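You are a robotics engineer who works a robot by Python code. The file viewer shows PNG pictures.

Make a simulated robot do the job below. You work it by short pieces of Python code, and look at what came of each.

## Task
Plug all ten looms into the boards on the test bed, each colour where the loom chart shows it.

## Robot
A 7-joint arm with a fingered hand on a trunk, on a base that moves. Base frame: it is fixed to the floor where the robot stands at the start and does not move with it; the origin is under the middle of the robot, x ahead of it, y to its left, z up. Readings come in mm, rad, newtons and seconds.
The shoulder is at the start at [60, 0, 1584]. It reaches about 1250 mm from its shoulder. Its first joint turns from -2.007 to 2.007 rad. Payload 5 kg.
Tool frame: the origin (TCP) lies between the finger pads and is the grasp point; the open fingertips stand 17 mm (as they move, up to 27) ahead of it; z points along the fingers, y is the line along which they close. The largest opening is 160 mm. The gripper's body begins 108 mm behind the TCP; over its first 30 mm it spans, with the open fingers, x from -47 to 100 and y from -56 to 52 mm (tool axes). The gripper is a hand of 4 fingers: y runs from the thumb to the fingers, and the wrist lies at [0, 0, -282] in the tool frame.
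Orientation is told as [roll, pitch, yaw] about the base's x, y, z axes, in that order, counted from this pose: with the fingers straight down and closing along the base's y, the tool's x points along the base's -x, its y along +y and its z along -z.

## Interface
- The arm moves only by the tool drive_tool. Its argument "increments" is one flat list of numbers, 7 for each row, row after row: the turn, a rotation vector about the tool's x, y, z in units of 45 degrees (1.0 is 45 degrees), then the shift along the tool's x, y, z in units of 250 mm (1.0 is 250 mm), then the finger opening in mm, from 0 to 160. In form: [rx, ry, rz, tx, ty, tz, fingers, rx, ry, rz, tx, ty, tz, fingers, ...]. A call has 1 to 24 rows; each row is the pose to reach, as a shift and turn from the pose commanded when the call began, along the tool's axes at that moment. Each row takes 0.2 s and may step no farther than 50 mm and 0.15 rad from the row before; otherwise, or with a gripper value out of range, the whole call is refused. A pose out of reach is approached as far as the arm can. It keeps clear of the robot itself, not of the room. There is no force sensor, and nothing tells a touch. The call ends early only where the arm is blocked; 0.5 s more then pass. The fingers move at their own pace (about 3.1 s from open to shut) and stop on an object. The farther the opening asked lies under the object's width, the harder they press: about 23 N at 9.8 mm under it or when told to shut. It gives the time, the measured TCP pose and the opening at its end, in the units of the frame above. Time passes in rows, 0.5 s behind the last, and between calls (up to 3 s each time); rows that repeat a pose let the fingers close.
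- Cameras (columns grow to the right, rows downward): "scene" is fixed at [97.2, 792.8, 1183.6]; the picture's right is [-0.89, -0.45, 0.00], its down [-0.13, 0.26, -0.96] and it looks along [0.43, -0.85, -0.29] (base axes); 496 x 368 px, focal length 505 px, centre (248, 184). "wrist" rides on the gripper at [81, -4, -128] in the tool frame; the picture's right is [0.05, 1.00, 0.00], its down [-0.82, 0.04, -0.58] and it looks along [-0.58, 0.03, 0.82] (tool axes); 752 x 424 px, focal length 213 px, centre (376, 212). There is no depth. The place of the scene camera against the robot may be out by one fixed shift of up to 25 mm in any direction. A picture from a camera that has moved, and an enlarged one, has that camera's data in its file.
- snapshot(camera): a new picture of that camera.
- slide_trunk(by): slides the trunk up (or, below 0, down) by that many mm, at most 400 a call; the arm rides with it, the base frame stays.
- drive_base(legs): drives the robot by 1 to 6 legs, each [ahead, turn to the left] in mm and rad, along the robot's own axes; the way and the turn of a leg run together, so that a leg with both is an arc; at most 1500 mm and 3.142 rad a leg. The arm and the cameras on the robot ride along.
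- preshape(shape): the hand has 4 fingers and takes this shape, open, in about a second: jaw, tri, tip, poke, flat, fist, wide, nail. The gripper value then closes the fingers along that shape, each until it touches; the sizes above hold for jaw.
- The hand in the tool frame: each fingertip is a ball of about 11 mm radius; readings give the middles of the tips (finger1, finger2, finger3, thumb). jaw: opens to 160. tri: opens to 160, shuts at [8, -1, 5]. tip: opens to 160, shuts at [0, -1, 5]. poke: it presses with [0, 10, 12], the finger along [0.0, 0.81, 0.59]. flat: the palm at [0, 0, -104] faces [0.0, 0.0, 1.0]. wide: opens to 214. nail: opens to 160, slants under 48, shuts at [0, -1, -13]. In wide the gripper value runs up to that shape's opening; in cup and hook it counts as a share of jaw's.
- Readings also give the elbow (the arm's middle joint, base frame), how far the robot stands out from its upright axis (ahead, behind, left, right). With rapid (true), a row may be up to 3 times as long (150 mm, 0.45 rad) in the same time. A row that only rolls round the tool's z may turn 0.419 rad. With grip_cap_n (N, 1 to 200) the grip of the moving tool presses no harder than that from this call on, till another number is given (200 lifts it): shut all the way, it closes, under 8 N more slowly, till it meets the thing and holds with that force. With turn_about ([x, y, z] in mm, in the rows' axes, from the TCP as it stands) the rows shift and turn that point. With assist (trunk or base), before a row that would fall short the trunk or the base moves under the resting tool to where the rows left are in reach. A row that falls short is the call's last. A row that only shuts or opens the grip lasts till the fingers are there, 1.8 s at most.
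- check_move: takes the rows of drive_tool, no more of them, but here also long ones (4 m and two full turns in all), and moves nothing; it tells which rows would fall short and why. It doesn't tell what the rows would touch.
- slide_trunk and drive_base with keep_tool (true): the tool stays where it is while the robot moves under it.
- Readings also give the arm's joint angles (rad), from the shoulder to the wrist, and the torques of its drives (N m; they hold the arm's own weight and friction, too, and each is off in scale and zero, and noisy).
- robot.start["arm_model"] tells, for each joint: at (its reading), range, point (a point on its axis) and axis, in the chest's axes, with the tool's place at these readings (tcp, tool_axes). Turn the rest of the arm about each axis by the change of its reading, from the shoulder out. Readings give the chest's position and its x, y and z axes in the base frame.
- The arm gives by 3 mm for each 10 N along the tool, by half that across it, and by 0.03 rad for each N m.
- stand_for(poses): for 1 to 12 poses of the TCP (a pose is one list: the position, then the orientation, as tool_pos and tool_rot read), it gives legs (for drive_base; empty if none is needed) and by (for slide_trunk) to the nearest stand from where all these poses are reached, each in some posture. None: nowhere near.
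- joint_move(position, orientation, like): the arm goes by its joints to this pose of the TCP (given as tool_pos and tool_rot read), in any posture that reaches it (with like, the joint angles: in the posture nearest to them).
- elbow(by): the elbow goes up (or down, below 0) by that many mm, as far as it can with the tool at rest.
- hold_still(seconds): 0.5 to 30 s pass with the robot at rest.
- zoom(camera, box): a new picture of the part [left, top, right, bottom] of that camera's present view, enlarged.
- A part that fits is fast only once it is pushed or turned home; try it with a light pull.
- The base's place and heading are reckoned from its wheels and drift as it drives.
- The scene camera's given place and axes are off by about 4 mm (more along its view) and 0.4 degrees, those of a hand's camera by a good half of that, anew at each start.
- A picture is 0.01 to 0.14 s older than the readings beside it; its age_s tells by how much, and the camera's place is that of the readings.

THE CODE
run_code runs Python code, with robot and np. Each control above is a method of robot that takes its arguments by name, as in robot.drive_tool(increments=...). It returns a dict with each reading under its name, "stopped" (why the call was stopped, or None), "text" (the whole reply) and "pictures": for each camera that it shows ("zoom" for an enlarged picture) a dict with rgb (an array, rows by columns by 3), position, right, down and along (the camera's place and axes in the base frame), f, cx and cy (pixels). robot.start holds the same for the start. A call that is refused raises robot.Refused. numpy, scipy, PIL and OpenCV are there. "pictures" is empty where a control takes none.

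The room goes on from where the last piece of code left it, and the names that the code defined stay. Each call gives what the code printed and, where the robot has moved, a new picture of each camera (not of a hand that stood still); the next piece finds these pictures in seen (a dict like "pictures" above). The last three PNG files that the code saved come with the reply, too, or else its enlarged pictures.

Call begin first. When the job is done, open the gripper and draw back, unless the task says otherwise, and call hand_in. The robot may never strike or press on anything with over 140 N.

Request:
begin()

```text
The code runs in /workdir/runs/start0.
time: 0.0
tool_pos: [246.9, -687.0, 1103.9]
tool_rot: [-0.002, -0.001, 0.0]
grip_width: 160.0
shape: jaw
fingertips: [[30.1, 90.1, 6.9], [0.1, 89.5, 6.7], [-29.6, 89.3, 7.1], [0.1, -91.5, 3.3]]
joint angles: [1.674, 1.185, 0.534, 1.574, -0.901, 0.646, -2.236]
joint torques: [0.55, -45.29, 10.13, -5.19, -0.5, -0.34, 0.61]
elbow: [31.1, -477.3, 1738.0]
trunk travel left (down, up): [-939.0, 51.0]
robot x, y, heading: [0.2, 0.7, -0.003]
stands out: [317.0, 310.0, 350.0, 795.0]
chest position: [-1.1, -1.2, 1583.3]
chest axes: [[1.0, 0.0, 0.0], [0.0, 1.0, 0.0003], [0.0, -0.0003, 1.0]]
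at 0 s; pictures: scene, wrist
```

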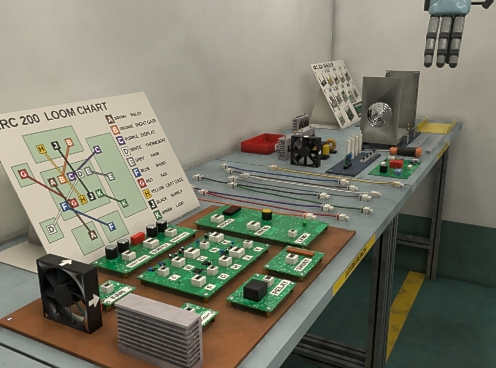

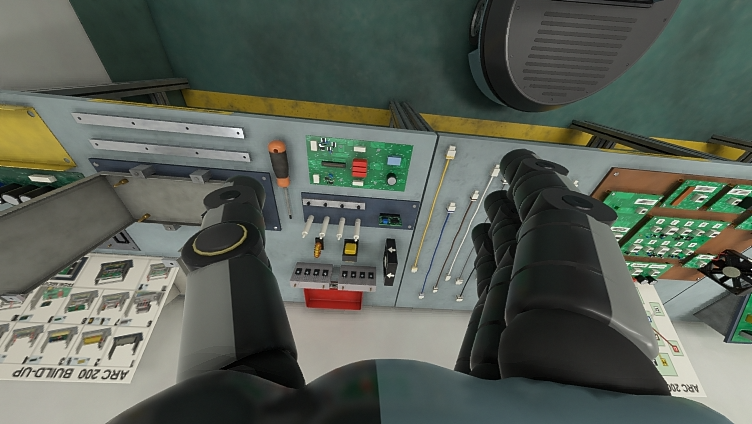

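```python
import json
from PIL import Image
print({k:(v if k!='pictures' else None) for k,v in robot.start.items()})
for c,p in robot.start['pictures'].items():
    print(c,{k:v for k,v in p.items() if k!='rgb'})
z=robot.zoom(camera='scene',box=[0,90,200,270])
Image.fromarray(z['pictures']['zoom']['rgb']).save('a.png')
print(z['pictures']['zoom']['rgb'].shape)
z=robot.zoom(camera='scene',box=[80,190,360,340])
Image.fromarray(z['pictures']['zoom']['rgb']).save('b.png')
z=robot.zoom(camera='scene',box=[180,150,400,240])
Image.fromarray(z['pictures']['zoom']['rgb']).save('c.png')
```

```text
{'stopped': None, 'text': 'time: 0.0\ntool_pos: [246.9, -687.0, 1103.9]\ntool_rot: [-0.002, -0.001, 0.0]\ngrip_width: 160.0\nshape: jaw\nfingertips: [[30.1, 90.1, 6.9], [0.1, 89.5, 6.7], [-29.6, 89.3, 7.1], [0.1, -91.5, 3.3]]\njoint angles: [1.674, 1.185, 0.534, 1.574, -0.901, 0.646, -2.236]\njoint torques: [0.55, -45.29, 10.13, -5.19, -0.5, -0.34, 0.61]\nelbow: [31.1, -477.3, 1738.0]\ntrunk travel left (down, up): [-939.0, 51.0]\nrobot x, y, heading: [0.2, 0.7, -0.003]\nstands out: [317.0, 310.0, 350.0, 795.0]\nchest position: [-1.1, -1.2, 1583.3]\nchest axes: [[1.0, 0.0, 0.0], [0.0, 1.0, 0.0003], [0.0, -0.0003, 1.0]]', 'time': 0.0, 'tool_pos': [246.9, -687.0, 1103.9], 'tool_rot': [-0.002, -0.001, 0.0], 'grip_width': 160.0, 'shape': 'jaw', 'fingertips': [[30.1, 90.1, 6.9], [0.1, 89.5, 6.7], [-29.6, 89.3, 7.1], [0.1, -91.5, 3.3]], 'joint angles': [1.674, 1.185, 0.534, 1.574, -0.901, 0.646, -2.236], 'joint torques': [0.55, -45.29, 10.13, -5.19, -0.5, -0.34, 0.61], 'elbow': [31.1, -477.3, 1738.0], 'trunk travel left (down, up)': [-939.0, 51.0], 'robot x, y, heading': [0.2, 0.7, -0.003], 'stands out': [317.0, 310.0, 350.0, 795.0], 'chest position': [-1.1, -1.2, 1583.3], 'chest axes': [[1.0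, 0.0, 0.0], [0.0, 1.0, 0.0003], [0.0, -0.0003, 1.0]], 'pictures': None, 'arm_model': {'at': [1.6736, 1.18421, 0.53407, 1.57499, -0.90111, 0.6456, -2.23542], 'range': [[-1.95477, 1.95477], [-0.31416, 2.70526], [-2.56563, 2.56563], [0.03491, 2.56563], [-2.86234, 2.86234], [-2.00713, 2.00713], [-3.00197, 3.00197]], 'point': [[60.0, 0.4, -99.9], [60.0, 0.4, 0.1], [45.8, -137.6, 56.6], [33.0, -475.7, 153.9], [98.8, -570.3, 52.3], [247.1, -686.7, -197.9], [247.1, -686.7, -267.9]], 'axis': [[0.0, -0.0003, -1.0], [0.9947, -0.1026, 0.0], [-0.0951, -0.9212, 0.3772], [0.8759, 0.1027, 0.4715], [0.4735, -0.3714, -0.7987], [0.6167, 0.7872, -0.0004], [-0.0002, -0.0004, -1.0]], 'slides': [False, False, False, False, False, False, False], 'tcp': [247.1, -686.8, -479.7], 'tool_axes': [[-1.0, -0.0001, 0.0002], [-0.0001, 1.0, -0.0004], [-0.0002, -0.0004, -1.0]]}}
scene {'position': array([  97.2,  792.8, 1183.6]), 'right': array([-0.8918, -0.4525,  0.    ]), 'down': array([-0.1327,  0.2615, -0.956 ]), 'along': array([ 0.4326, -0.8526, -0.2932]), 'f': 505.1, 'cx': 248.0, 'cy': 184.0, 'age_s': 0.107}
wrist {'position': array([ 165.1, -692.4, 1231.1]), 'right': array([-5.140e-02,  9.987e-01, -1.000e-04]), 'down': array([0.8154, 0.042 , 0.5773]), 'along': array([ 0.5766,  0.0296, -0.8165]), 'f': 212.8, 'cx': 376.0, 'cy': 212.0, 'age_s': 0.025}
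(368, 496, 3)
at 0 s; pictures: a.png, b.png, c.png
```

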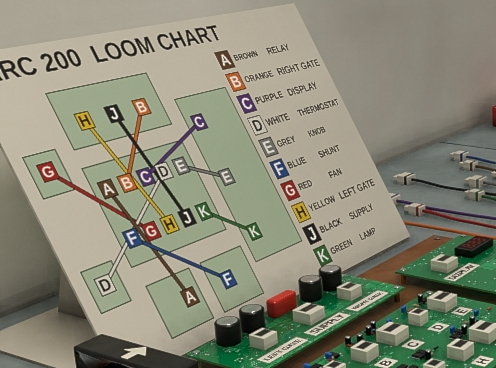

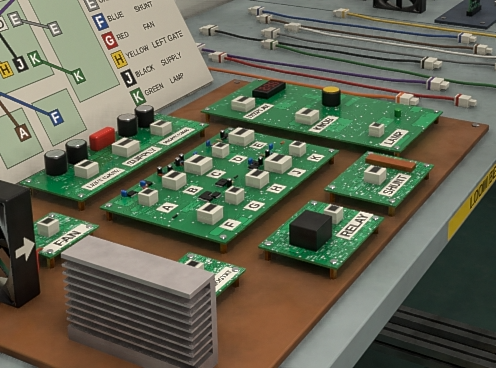

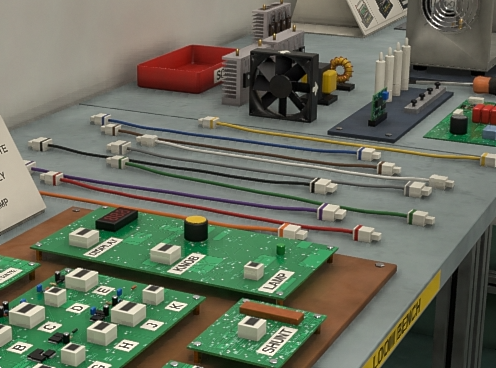

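```python
open('/workdir/runs/start0/h.py','w').write('''
import numpy as np, cv2
from PIL import Image, ImageDraw
from scipy.spatial.transform import Rotation as Rot
R0=np.diag([-1.,1,-1])
def rpy2R(r): return Rot.from_euler('xyz',r).as_matrix()@R0
def R2rpy(R): return Rot.from_matrix(R@R0.T).as_euler('xyz')
def ray(p,u,v):
    d=np.array(p['along'])+np.array(p['right'])*(u-p['cx'])/p['f']+np.array(p['down'])*(v-p['cy'])/p['f']
    return np.array(p['position'],float),d/np.linalg.norm(d)
def onz(p,u,v,z):
    o,d=ray(p,u,v); return o+d*(z-o[2])/d[2]
def proj(p,X):
    d=np.array(X,float)-p['position']; w=d@p['along']
    return np.stack([p['cx']+p['f']*(d@p['right'])/w,p['cy']+p['f']*(d@p['down'])/w],-1)
def tri(rays):
    A=np.zeros((3,3));b=np.zeros(3)
    for o,d in rays:
        M=np.eye(3)-np.outer(d,d);A+=M;b+=M@o
    X=np.linalg.solve(A,b)
    return X,[float(np.linalg.norm(np.cross(X-o,d))) for o,d in rays]
def save(p,name,s=1):
    a=p['rgb'] if isinstance(p,dict) else p
    im=Image.fromarray(np.asarray(a,dtype=np.uint8))
    if s!=1: im=im.resize((int(im.width*s),int(im.height*s)),Image.LANCZOS)
    im.save(name)
''')
exec(open('/workdir/runs/start0/h.py').read())
np.set_printoptions(precision=2,suppress=True,linewidth=160)
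sp=robot.start['pictures']
print(tri([ray(sp['scene'],397,188+0),ray(sp['wrist'],451,152)]))
zc=z['pictures']['zoom']; print({k:v for k,v in zc.items() if k!='rgb'})
print(tri([ray(zc,489,160),ray(sp['wrist'],451,152)]))
print(tri([ray(zc,209,122),ray(sp['wrist'],415,269)]))
r=robot.hold_still(seconds=0.5)
print(r.keys())
```

```text
(array([ 319.39, -521.82,  780.8 ]), [3.044840879667878, 3.0448408796678623])
{'position': array([  97.2,  792.8, 1183.6]), 'right': array([-0.89, -0.45,  0.  ]), 'down': array([-0.13,  0.26, -0.96]), 'along': array([ 0.43, -0.85, -0.29]), 'f': 1138.8, 'cx': 153.3, 'cy': 159.2, 'age_s': 0.107}
(array([ 318.89, -524.57,  789.21]), [5.2463469033275505, 5.246346903327444])
(array([ 691.68, -542.34,  787.55]), [0.08039916399755895, 0.08039916399774218])
dict_keys(['stopped', 'text', 'time', 'tool_pos', 'tool_rot', 'grip_width', 'shape', 'fingertips', 'joint angles', 'joint torques', 'elbow', 'trunk travel left (down, up)', 'robot x, y, heading', 'stands out', 'chest position', 'chest axes', 'pictures'])
at 1 s; pictures: scene, wrist
```

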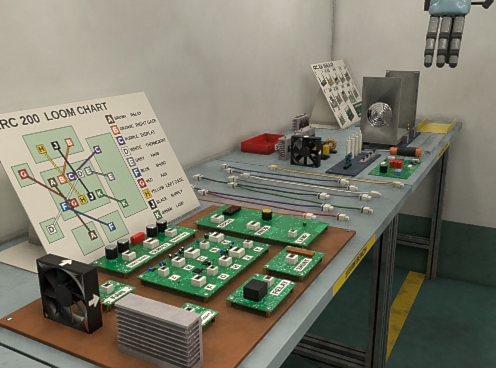

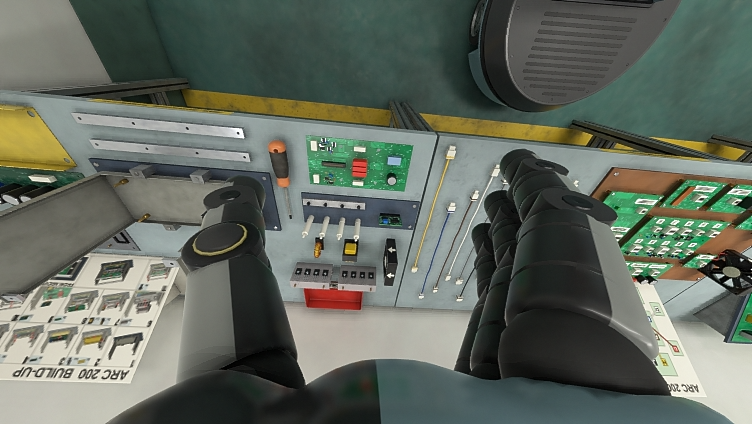

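```python
open('/workdir/runs/start0/h2.py','w').write('''
class S: pass
def upd(r):
    S.r=r; S.pos=np.array(r['tool_pos'],float); S.R=rpy2R(r['tool_rot']); S.g=r['grip_width']
    return r
def sync():
    S.cp=S.pos.copy(); S.cR=S.R.copy()
def rows_to(p0,Ra,wps,step,astep):
    # wps: list of (pos,R,grip); rows relative to (p0,Ra)
    rows=[];pp=p0;Rp=Ra;gp=S.cg
    for (p,R,g) in wps:
        rv=Rot.from_matrix(Rp.T@R).as_rotvec()
        n=int(max(1,np.ceil(np.linalg.norm(p-pp)/step-1e-6),np.ceil(np.linalg.norm(rv)/astep-1e-6)))
        for i in range(1,n+1):
            t=i/n
            rows.append((pp+(p-pp)*t,Rp@Rot.from_rotvec(rv*t).as_matrix(),g))
        pp,Rp,gp=p,R,g
    return rows
def enc(rows,p0,Ra):
    out=[]
    for p,R,g in rows:
        out+=list(Rot.from_matrix(Ra.T@R).as_rotvec()/(np.pi/4))+list(Ra.T@(p-p0)/250)+[float(g)]
    return [float(x) for x in out]
def run_rows(rows,quiet=False,**kw):
    i=0
    while i<len(rows):
        ch=rows[i:i+24]
        # keep the total turn of a call small
        k=len(ch)
        for j,(p,R,g) in enumerate(ch):
            if np.linalg.norm(Rot.from_matrix(S.cR.T@R).as_rotvec())>2.5: k=max(1,j);break
        ch=ch[:k]
        r=upd(robot.drive_tool(increments=enc(ch,S.cp,S.cR),**kw))
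        S.cg=ch[-1][2]
        if r['stopped']:
            print('STOPPED:',r['stopped'],S.pos); sync(); return r
        S.cp=ch[-1][0].copy();S.cR=ch[-1][1].copy(); i+=k
    if not quiet: print('t',r['time'],'pos',S.pos,'err',S.pos-S.cp,'rpy',np.array(r['tool_rot']).round(3).tolist(),'g',S.g)
    return r
def go(p=None,R=None,g=None,step=40,astep=0.12,hold=0,**kw):
    p=S.cp.copy() if p is None else np.array(p,float)
    R=S.cR.copy() if R is None else (rpy2R(R) if np.ndim(R)==1 else np.array(R))
    g=S.cg if g is None else g
    rows=rows_to(S.cp,S.cR,[(p,R,g)],step,astep)+[(p,R,g)]*hold
    return run_rows(rows,**kw)
def chk(p,R):
    R=rpy2R(R) if np.ndim(R)==1 else R
    return robot.check_move(increments=enc([(np.array(p,float),R,S.cg)],S.cp,S.cR))['text']
def zoom(cam,box,name=None,s=1):
    p=robot.zoom(camera=cam,box=[float(b) for b in box])['pictures']['zoom']
    if name: save(p,name,s)
    return p
def snap(cam,name=None):
    r=robot.snapshot(camera=cam); p=r['pictures'][cam]
    if name: save(p,name)
    return p
def zat(cam,X,mag,name=None,s=1,p=None):
    p=p or snap(cam); u,v=proj(p,X); H,W=p['rgb'].shape[:2]
    w=W/mag/2;h=H/mag/2
    u=min(max(u,w),W-w);v=min(max(v,h),H-h)
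    return zoom(cam,[u-w,v-h,u+w,v+h],name,s)
''')
exec(open('/workdir/runs/start0/h2.py').read())
upd(r);sync();S.cg=160
print(chk([430,-380,1104],[0,0,0]))
r=go([430,-380,1104],[0,0,0])
print(r['text'])
```

```text
every row is in reach
fingertips at the last pose, as now bent (base frame): [[400.0, -290.0, 1098.0], [430.0, -290.0, 1097.0], [460.0, -290.0, 1097.0], [430.0, -472.0, 1100.0]]
t 3.5 pos [ 430.5 -381.  1104. ] err [ 0.5 -1.   0. ] rpy [-0.002, -0.001, 0.0] g 160.0
time: 3.5
tool_pos: [430.5, -381.0, 1104.0]
tool_rot: [-0.002, -0.001, 0.0]
grip_width: 160.0
shape: jaw
fingertips: [[30.0, 90.0, 5.0], [0.5, 90.2, 6.5], [-29.2, 89.7, 5.4], [0.1, -91.5, 3.3]]
joint angles: [1.004, 0.97, 0.23, 2.068, -1.033, 0.222, -1.419]
joint torques: [0.67, -38.93, 4.81, -1.95, -0.54, -0.38, 0.8]
elbow: [302.6, -361.6, 1830.7]
joints allow a turn about the tool's z of: [6.283, -1.745]
trunk travel left (down, up): [-939.0, 51.0]
robot x, y, heading: [0.2, 0.7, -0.003]
stands out: [485.0, 310.0, 350.0, 488.0]
chest position: [-0.7, 0.6, 1583.0]
chest axes: [[1.0, 0.0001, -0.0002], [-0.0001, 1.0, 0.0], [0.0002, 0.0, 1.0]]
at 4 s; pictures: scene, wrist
```

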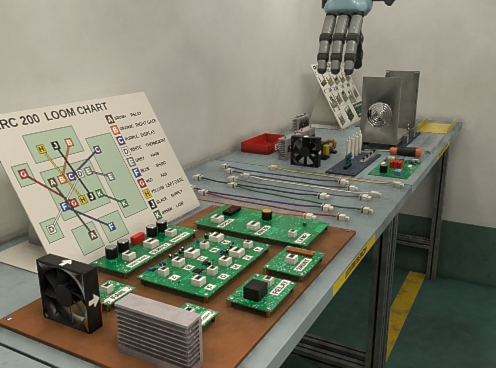

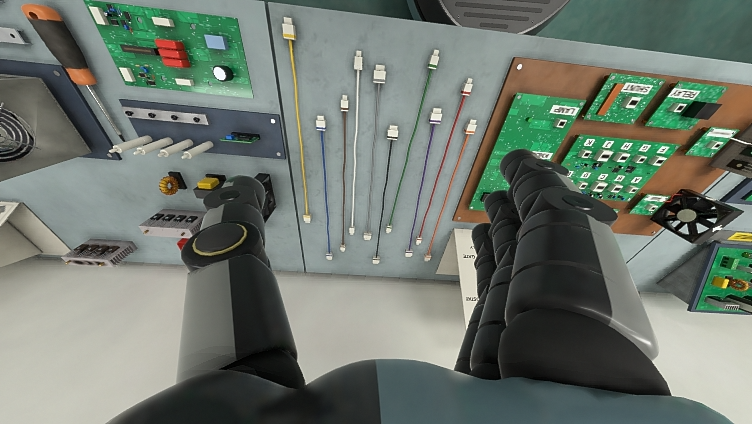

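```python
P1=seen['wrist']
z1=zoom('wrist',[270,10,500,140],'a.png',1.5)
z2=zoom('wrist',[290,185,460,281],'b.png',1.5)
z3=zoom('scene',[310,185,390,235],'c.png',2)
print(z1['rgb'].shape,z1['f'])
```

```text
(424, 752, 3) 694.2
at 4 s; pictures: a.png, b.png, c.png
```

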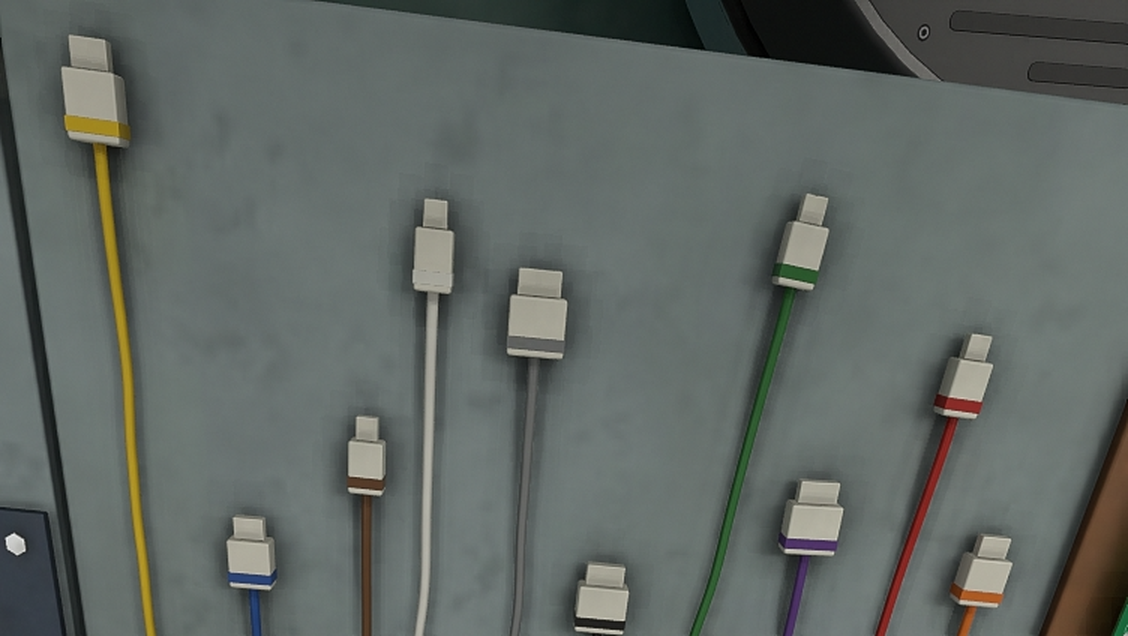

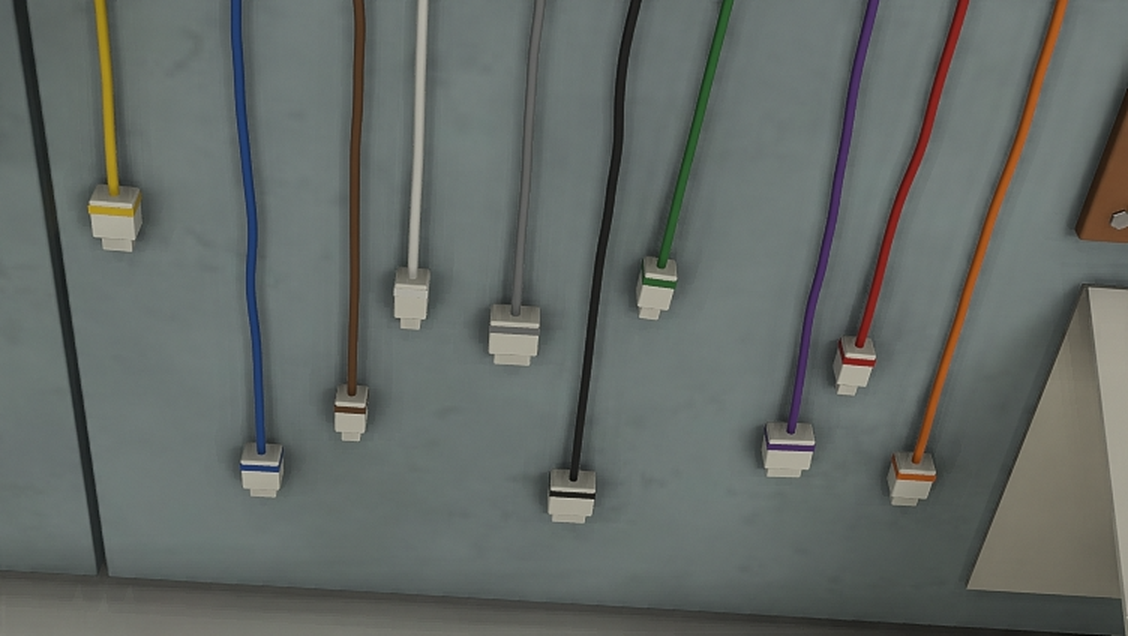

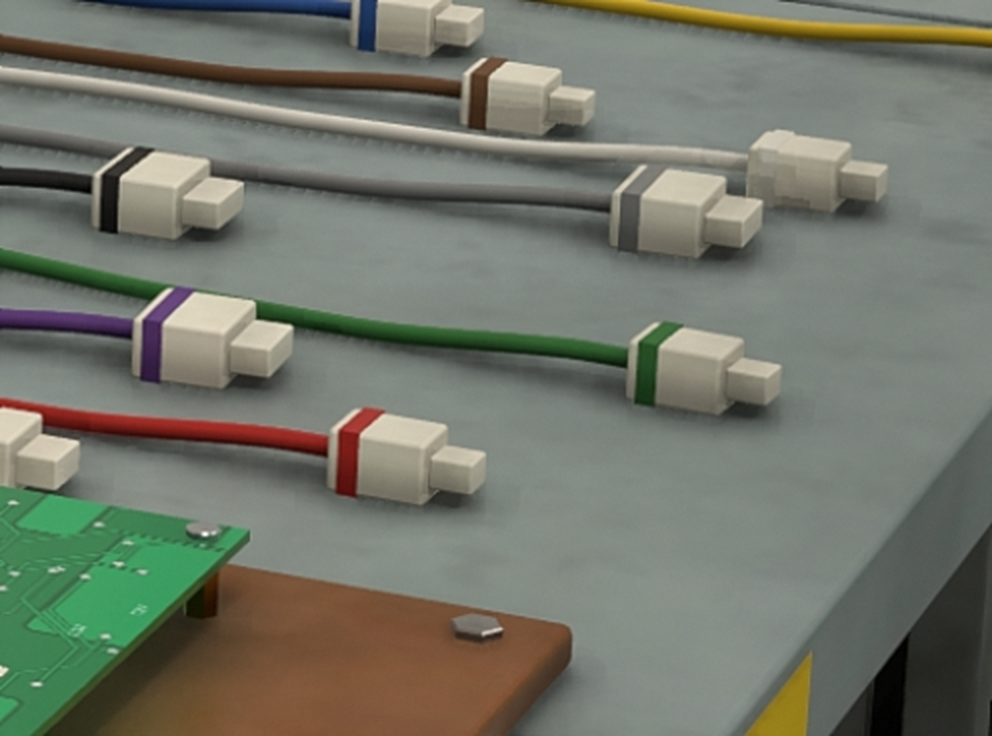

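```python
r=go([450,-30,1104],[0,0,0])
P2=snap('wrist')
print(r['joint angles'])
```

```text
t 6.5 pos [ 450.6  -26.2 1107.7] err [0.6 3.8 3.7] rpy [-0.002, -0.001, 0.0] g 160.0
[-0.058, 0.93, -0.126, 2.382, -0.546, -0.194, -1.052]
at 7 s; pictures: scene, wrist
```

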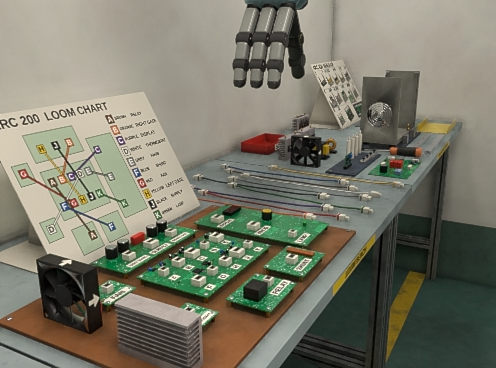

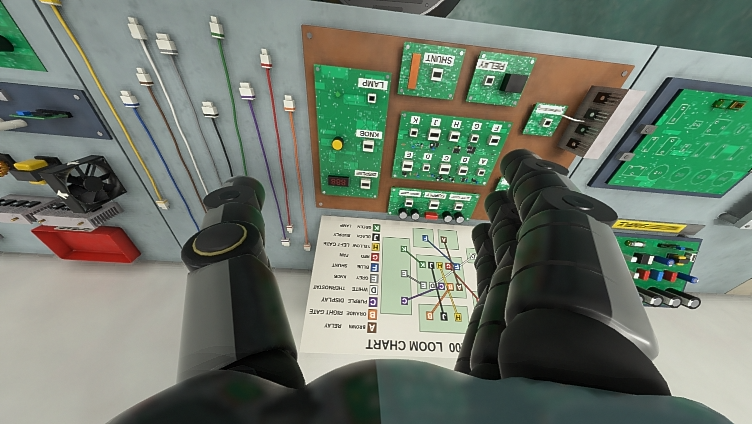

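```python
r=upd(robot.hold_still(seconds=1)); print(S.pos-S.cp, r['tool_rot'])
P2=snap('wrist')
z1=zoom('wrist',[380,105,530,190],'a.png',1.5)
z2=zoom('wrist',[300,210,520,360],'b.png',1.5)
Image.open('b.png').rotate(180).save('b.png')
z3=zoom('wrist',[300,30,600,230],'c.png',1.5)
```

```text
[-0.1  3.4  3.6] [-0.002, -0.001, 0.0]
at 8 s; pictures: scene, wrist, a.png, b.png, c.png
```

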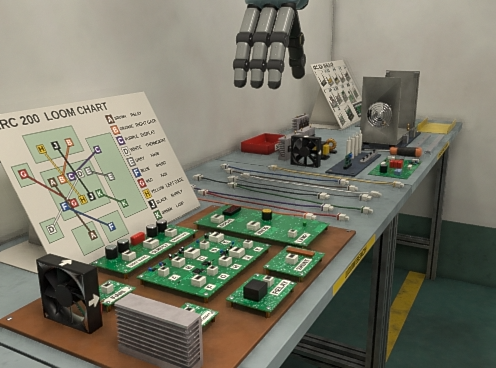

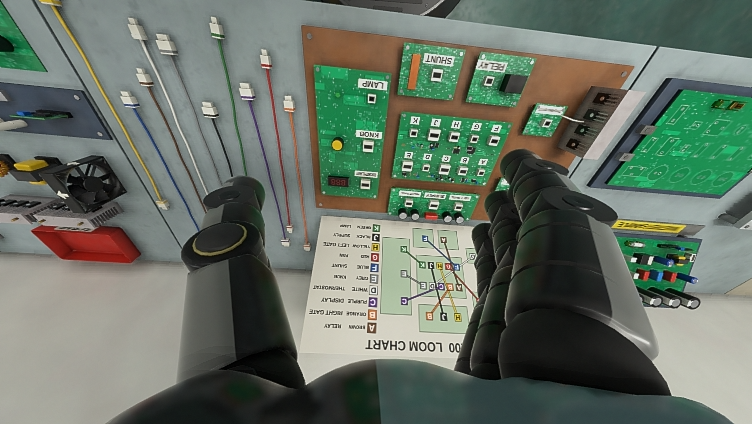

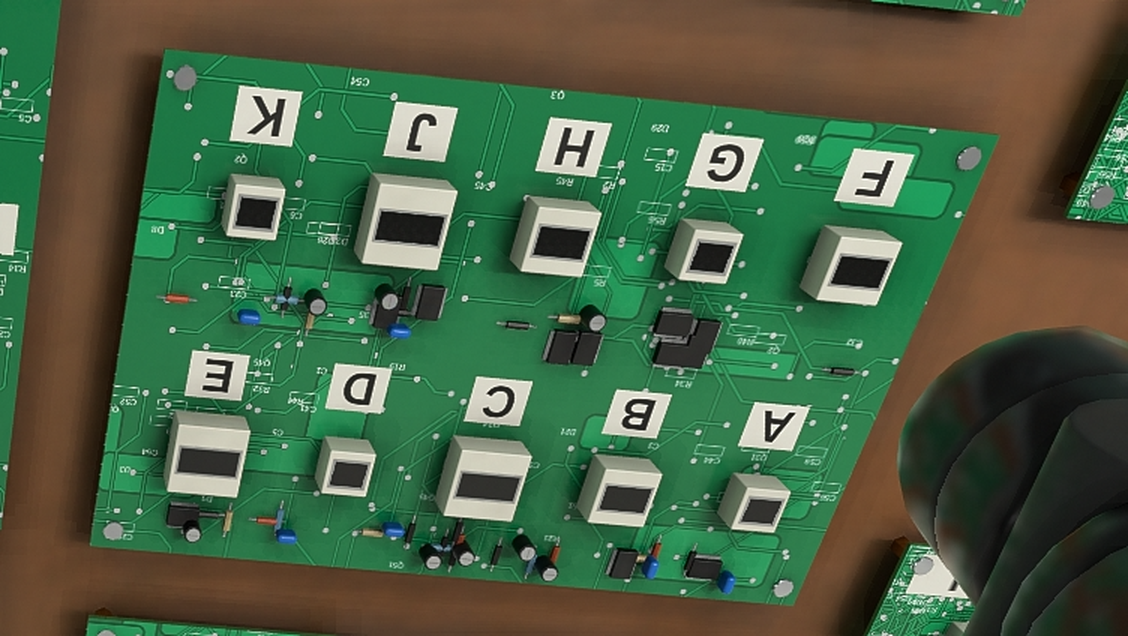

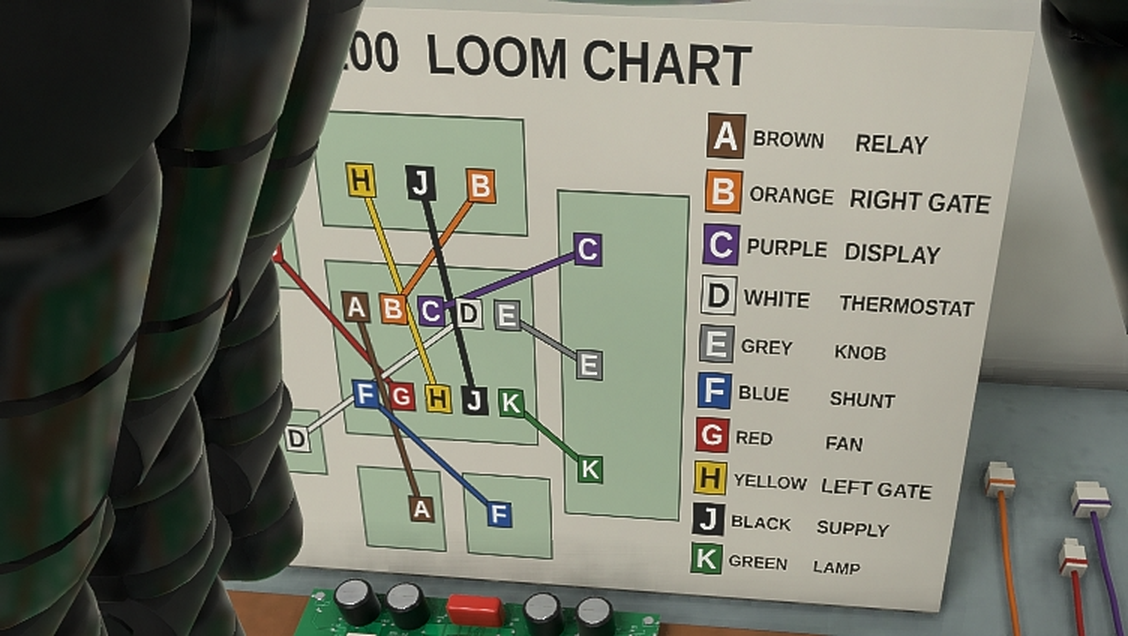

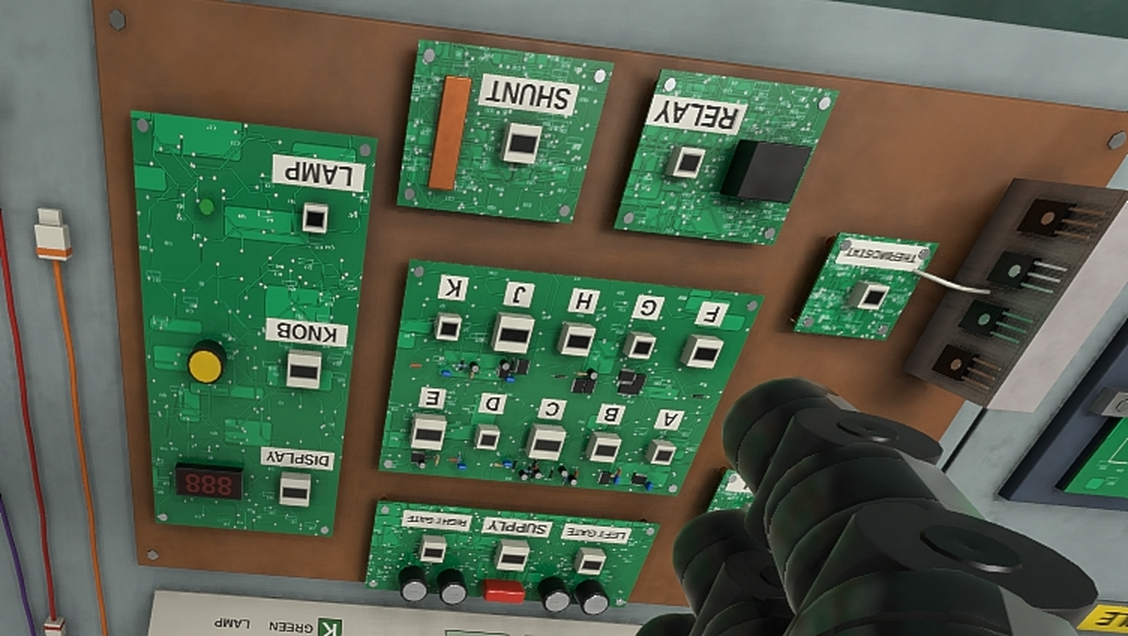

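```python
import time
r=upd(robot.preshape(shape='tip')); print(r['text'])
r=go(R=[0,0,0],g=20,hold=14); print(r['fingertips'],r['grip_width'])
zat('scene',S.pos+[0,0,50],2.5,'a.png',1.5)
snap('wrist','b.png')
```

```text
time: 8.4
tool_pos: [450.0, -26.6, 1107.7]
tool_rot: [-0.002, -0.001, 0.0]
grip_width: 160.0
shape: tip
fingertips: [[29.6, 120.8, -11.5], [0.5, 90.2, 6.5], [-30.3, 120.9, -11.6], [-0.3, -92.8, 3.4]]
joint angles: [-0.058, 0.93, -0.126, 2.384, -0.546, -0.197, -1.052]
joint torques: [0.63, -34.18, -0.47, 2.15, -0.52, -0.4, 0.74]
elbow: [486.4, 19.7, 1852.1]
trunk travel left (down, up): [-939.0, 51.0]
robot x, y, heading: [0.2, 0.7, -0.003]
stands out: [569.0, 310.0, 350.0, 350.0]
chest position: [1.0, 1.7, 1585.2]
chest axes: [[1.0, 0.0, -0.0001], [0.0, 1.0, -0.0001], [0.0001, 0.0001, 1.0]]
t 15.0 pos [ 449.   -28.4 1108.1] err [-1.   1.6  4.1] rpy [-0.002, -0.001, 0.0] g 21.5
[[30.3, 125.6, -15.1], [0.1, 20.6, 5.9], [-29.9, 124.6, -15.1], [0.7, -24.0, 4.3]] 21.5
at 15 s; pictures: scene, wrist, a.png, b.png
```

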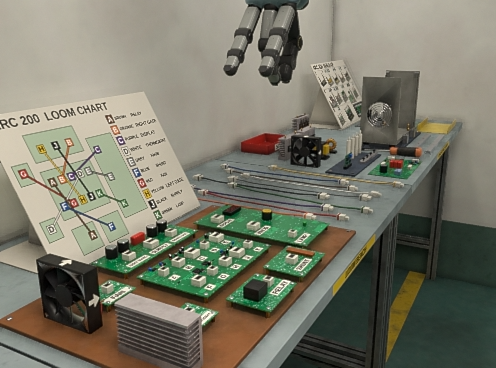

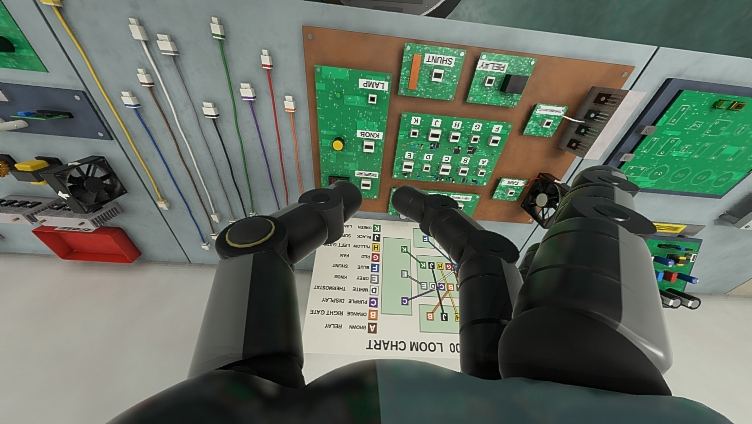

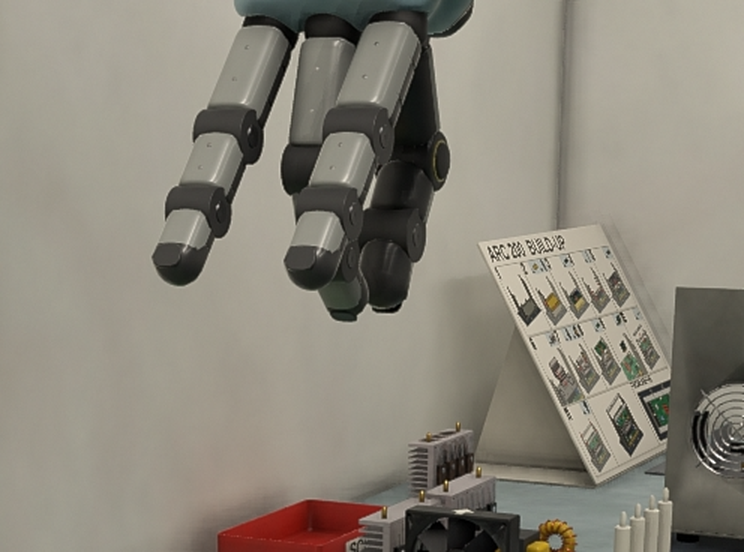

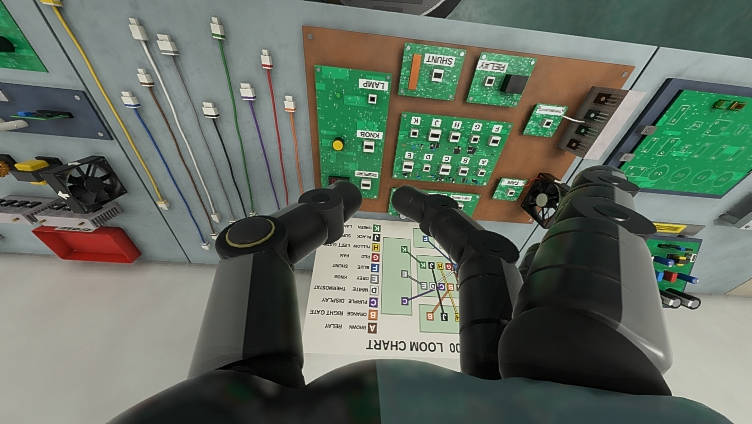

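```python
zoom('wrist',[300,160,450,245],'a.png',1.3)
zs=zoom('scene',[150,205,330,305],'b.png',2)
print({k:v for k,v in zs.items() if k!='rgb'},zs['rgb'].shape)
zat('scene',S.pos+[0,0,5],6,'c.png',1.8)
```

```text
{'position': array([  97.2,  792.8, 1183.6]), 'right': array([-0.89, -0.45,  0.  ]), 'down': array([-0.13,  0.26, -0.96]), 'along': array([ 0.43, -0.85, -0.29]), 'f': 1391.9, 'cx': 270.0, 'cy': -11.6, 'age_s': 0.083} (368, 496, 3)
at 15 s; pictures: a.png, b.png, c.png
```

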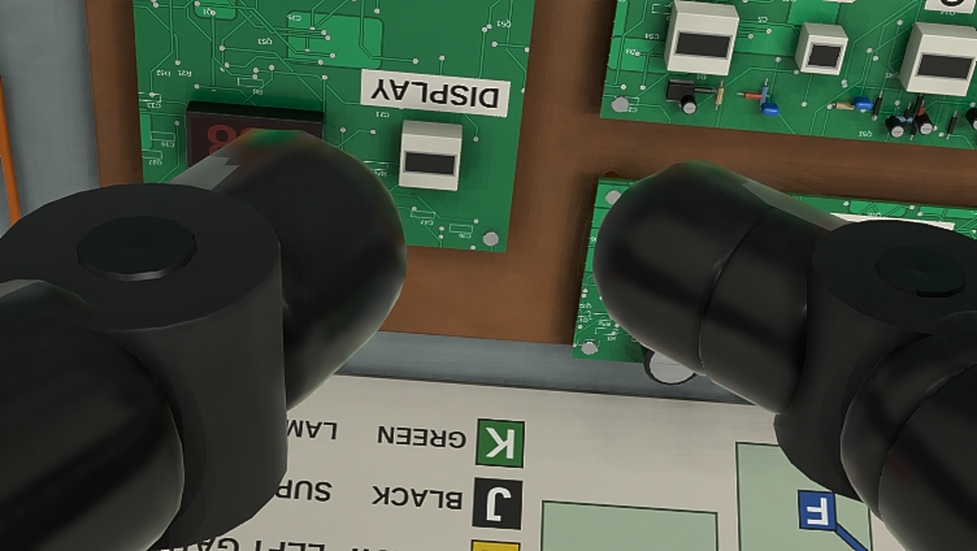

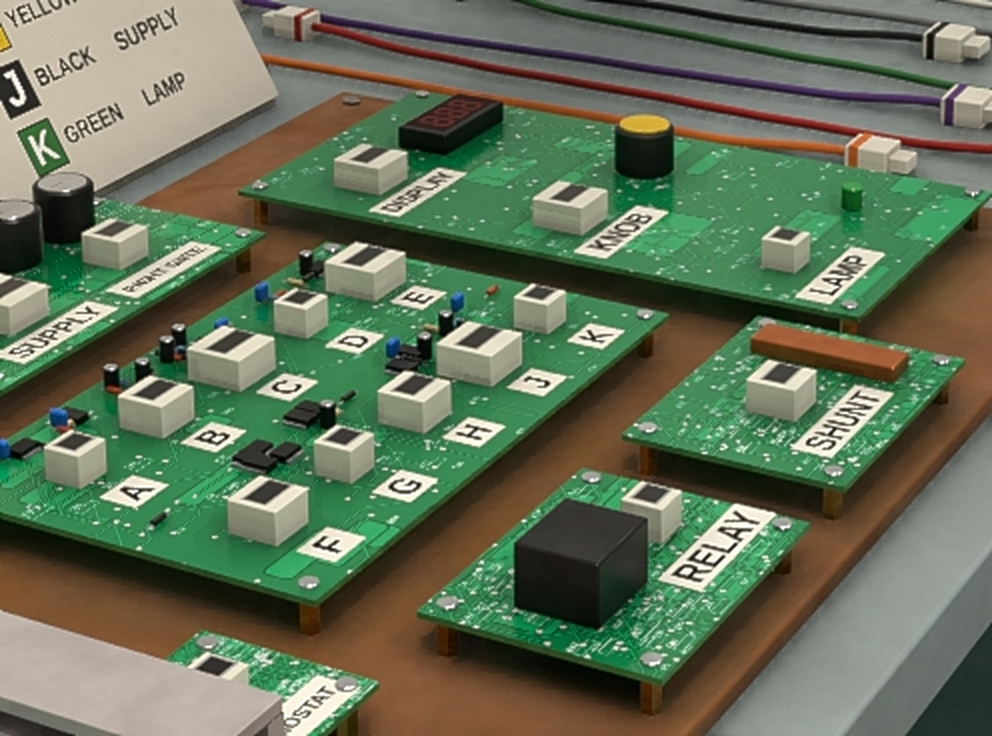

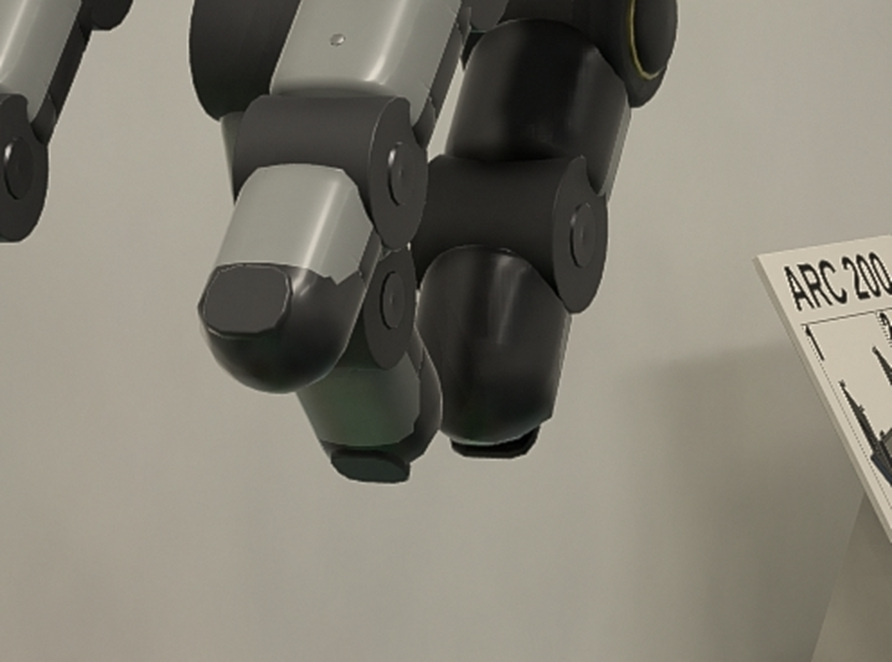

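```python
import pickle
Z0=815.
# first guesses from the earlier enlarged picture z3 (pixel coords in the 1.5x picture)
g0={'K':(448,327),'J':(513,334),'H':(577,340),'G':(642,347),'F':(706,353),'E':(428,435),'D':(487,439),'C':(545,444),'B':(605,448),'A':(663,454),
'LAMP':(314,219),'KNOB':(303,372),'DISPLAY':(294,493),'SHUNT':(522,144),'RELAY':(688,163),'THERMO':(873,297),'RGATE':(433,551),'SUPPLY':(511,558),'LGATE':(590,565)}
gs={'K':(540,294),'J':(480,339),'F':(267,495),'A':(76,442),'LAMP':(787,234),'DISPLAY':(370,153),'SHUNT':(781,372),'RGATE':(115,231)}
for k in gs: print(k,tri([ray(z3,g0[k][0]/1.5,g0[k][1]/1.5),ray(zs,gs[k][0]/2,gs[k][1]/2)]))
SK={k:onz(z3,v[0]/1.5,v[1]/1.5,Z0) for k,v in g0.items()}
pw=snap('wrist'); SK['FAN']=onz(pw,511,191,Z0)
for k,v in SK.items(): print(k,v)
```

```text
K (array([474.97,  47.68, 819.4 ]), [0.2759427628567424, 0.2759427628565828])
J (array([476.54,  87.1 , 819.28]), [0.1728532892013681, 0.17285328920154838])
F (array([480.66, 206.21, 819.91]), [0.8477340360961932, 0.8477340360961427])
A (array([547.73, 202.8 , 819.51]), [0.7928610675533154, 0.792861067553281])
LAMP (array([421.85, -34.41, 820.26]), [0.29280558910503224, 0.2928055891050479])
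DISPLAY (array([591.21, -41.49, 818.58]), [0.025207517096206222, 0.025207517096436535])
SHUNT (array([381.37,  71.14, 821.42]), [0.01938023356583947, 0.019380233565783528])
RGATE (array([633.7 ,  61.4 , 817.48]), [0.5666108225780471, 0.5666108225779842])
K [475.83  48.4  815.  ]
J [477.82  88.37 815.  ]
H [479.28 128.04 815.  ]
G [481.32 168.93 815.  ]
F [482.82 209.46 815.  ]
E [545.33  45.9  815.  ]
D [546.07  85.41 815.  ]
C [547.55 124.72 815.  ]
B [548.27 165.53 815.  ]
A [550.49 205.79 815.  ]
LAMP [422.24 -34.57 815.  ]
KNOB [507.75 -37.97 815.  ]
DISPLAY [593.15 -41.59 815.  ]
SHUNT [381.55  72.69 815.  ]
RELAY [385.27 162.5  815.  ]
THERMO [445.58 295.33 815.  ]
RGATE [635.92  62.18 815.  ]
SUPPLY [639.02 121.07 815.  ]
LGATE [642.13 181.57 815.  ]
FAN [589.57 284.04 815.  ]
at 15 s; pictures: none, as the robot has not moved
```

```python
for k in SK: SK[k]=onz(z3,g0[k][0]/1.5,g0[k][1]/1.5,819.5) if k in g0 else onz(pw,511,191,819.5)
views=[]
def survey(names,tag):
    pw=snap('wrist'); H,W=pw['rgb'].shape[:2]
    todo=[k for k in names]
    uv={k:proj(pw,SK[k]) for k in names}
    todo=[k for k in todo if 12<uv[k][0]<W-12 and 12<uv[k][1]<H-12]
    tiles=[]
    while todo:
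        k=min(todo,key=lambda k:uv[k][1]); 
        top=max(0,uv[k][1]-14)
        row=[j for j in todo if uv[j][1]<top+70.6-14]
        k=min(row,key=lambda j:uv[j][0]); left=min(max(0,uv[k][0]-16),W-125.3)
        ins=[j for j in row if uv[j][0]<left+125.3-14 or j==k]
        p=zoom('wrist',[left,top,left+125.3,top+70.6])
        tiles.append((p,ins)); todo=[j for j in todo if j not in ins]
    views.append(dict(tag=tag,pos=S.pos.copy(),R=S.R.copy(),cp=S.cp.copy(),cR=S.cR.copy(),tiles=tiles,full=pw,r={k:v for k,v in S.r.items() if k!='pictures'}))
    print(tag,len(tiles))
r=go([520,120,1020],[0,0,0],g=100,hold=3); survey(list(SK),'v1')
save(views[-1]['tiles'][1][0],'a.png')
```

```text
t 16.8 pos [ 518.8  119.6 1020.4] err [-1.2 -0.4  0.4] rpy [-0.002, -0.001, 0.0] g 97.4
v1 7
at 17 s; pictures: scene, wrist, a.png
```

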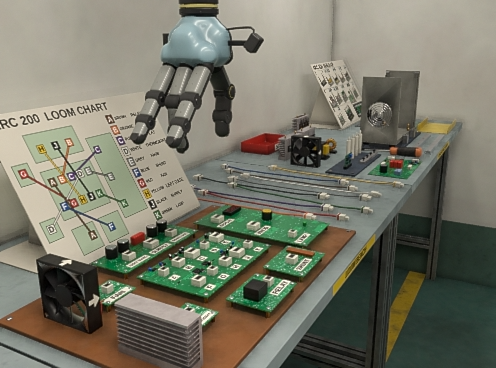

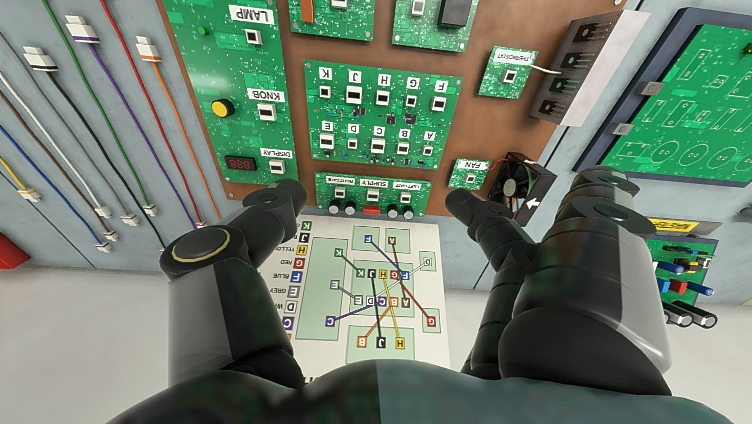

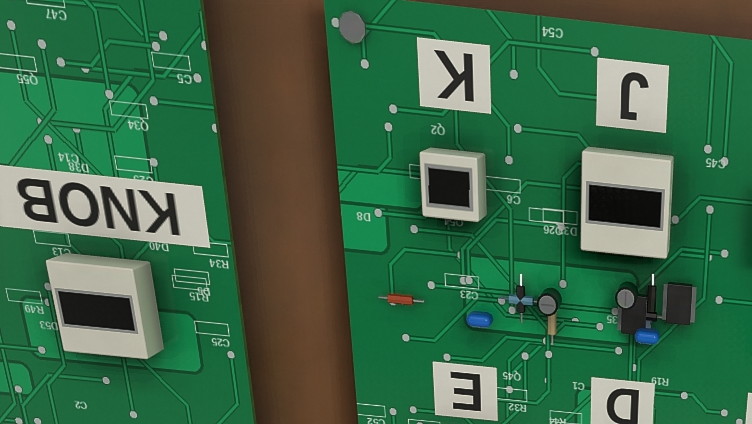

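```python
for tag,p,R in [('v2',[430,100,1010],[0,0,0]),('v3',[450,120,1000],[0,-0.6,0]),('v4',[480,60,1020],[0,0,0.8]),('v5',[480,180,1020],[0,0,-0.8]),('v6',[590,110,1020],[0,-0.2,0])]:
    t=chk(p,R).split('\n')[0]; print(t)
    if not t.startswith('every'): continue
    r=go(p,R,hold=4); print(r['joint angles'],r['chest position']); survey(list(SK),tag)
pickle.dump(views,open('views.pkl','wb'))
```

```text
every row is in reach
t 18.2 pos [ 429.1   99.9 1011.6] err [-0.9 -0.1  1.6] rpy [-0.002, -0.001, 0.0] g 97.4
[-0.387, 1.159, -0.113, 2.281, -0.34, -0.314, -0.902] [0.2, 1.0, 1584.8]
v2 7
every row is in reach
t 20.1 pos [ 451.4  119.4 1001.3] err [ 1.4 -0.6  1.3] rpy [-0.003, -0.6, 0.0] g 97.4
[-0.771, 1.415, -0.195, 2.388, 0.243, -1.11, -0.946] [0.1, 0.9, 1582.6]
v3 7
every row is in reach
t 23.0 pos [ 479.1   61.4 1022.3] err [-0.9  1.4  2.3] rpy [0.005, 0.002, 0.801] g 97.7
[-0.475, 1.162, -0.323, 2.213, -0.979, -0.367, -1.084] [0.1, 1.1, 1582.6]
v4 8
every row is in reach
t 26.6 pos [ 479.5  181.4 1022. ] err [-0.5  1.4  2. ] rpy [-0.003, 0.0, -0.797] g 97.7
[-0.428, 1.11, -0.021, 2.143, -0.164, -0.108, -0.19] [0.1, 0.7, 1582.6]
v5 7
every row is in reach
t 29.0 pos [ 589.8  110.1 1021.9] err [-0.2  0.1  1.9] rpy [0.002, -0.2, 0.001] g 97.7
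[-0.475, 1.15, -0.26, 2.077, -0.564, -0.309, -0.625] [-0.0, 1.1, 1582.6]
v6 4
at 29 s; pictures: scene, wrist, 088_zoom.png, 089_zoom.png, 090_zoom.png
```

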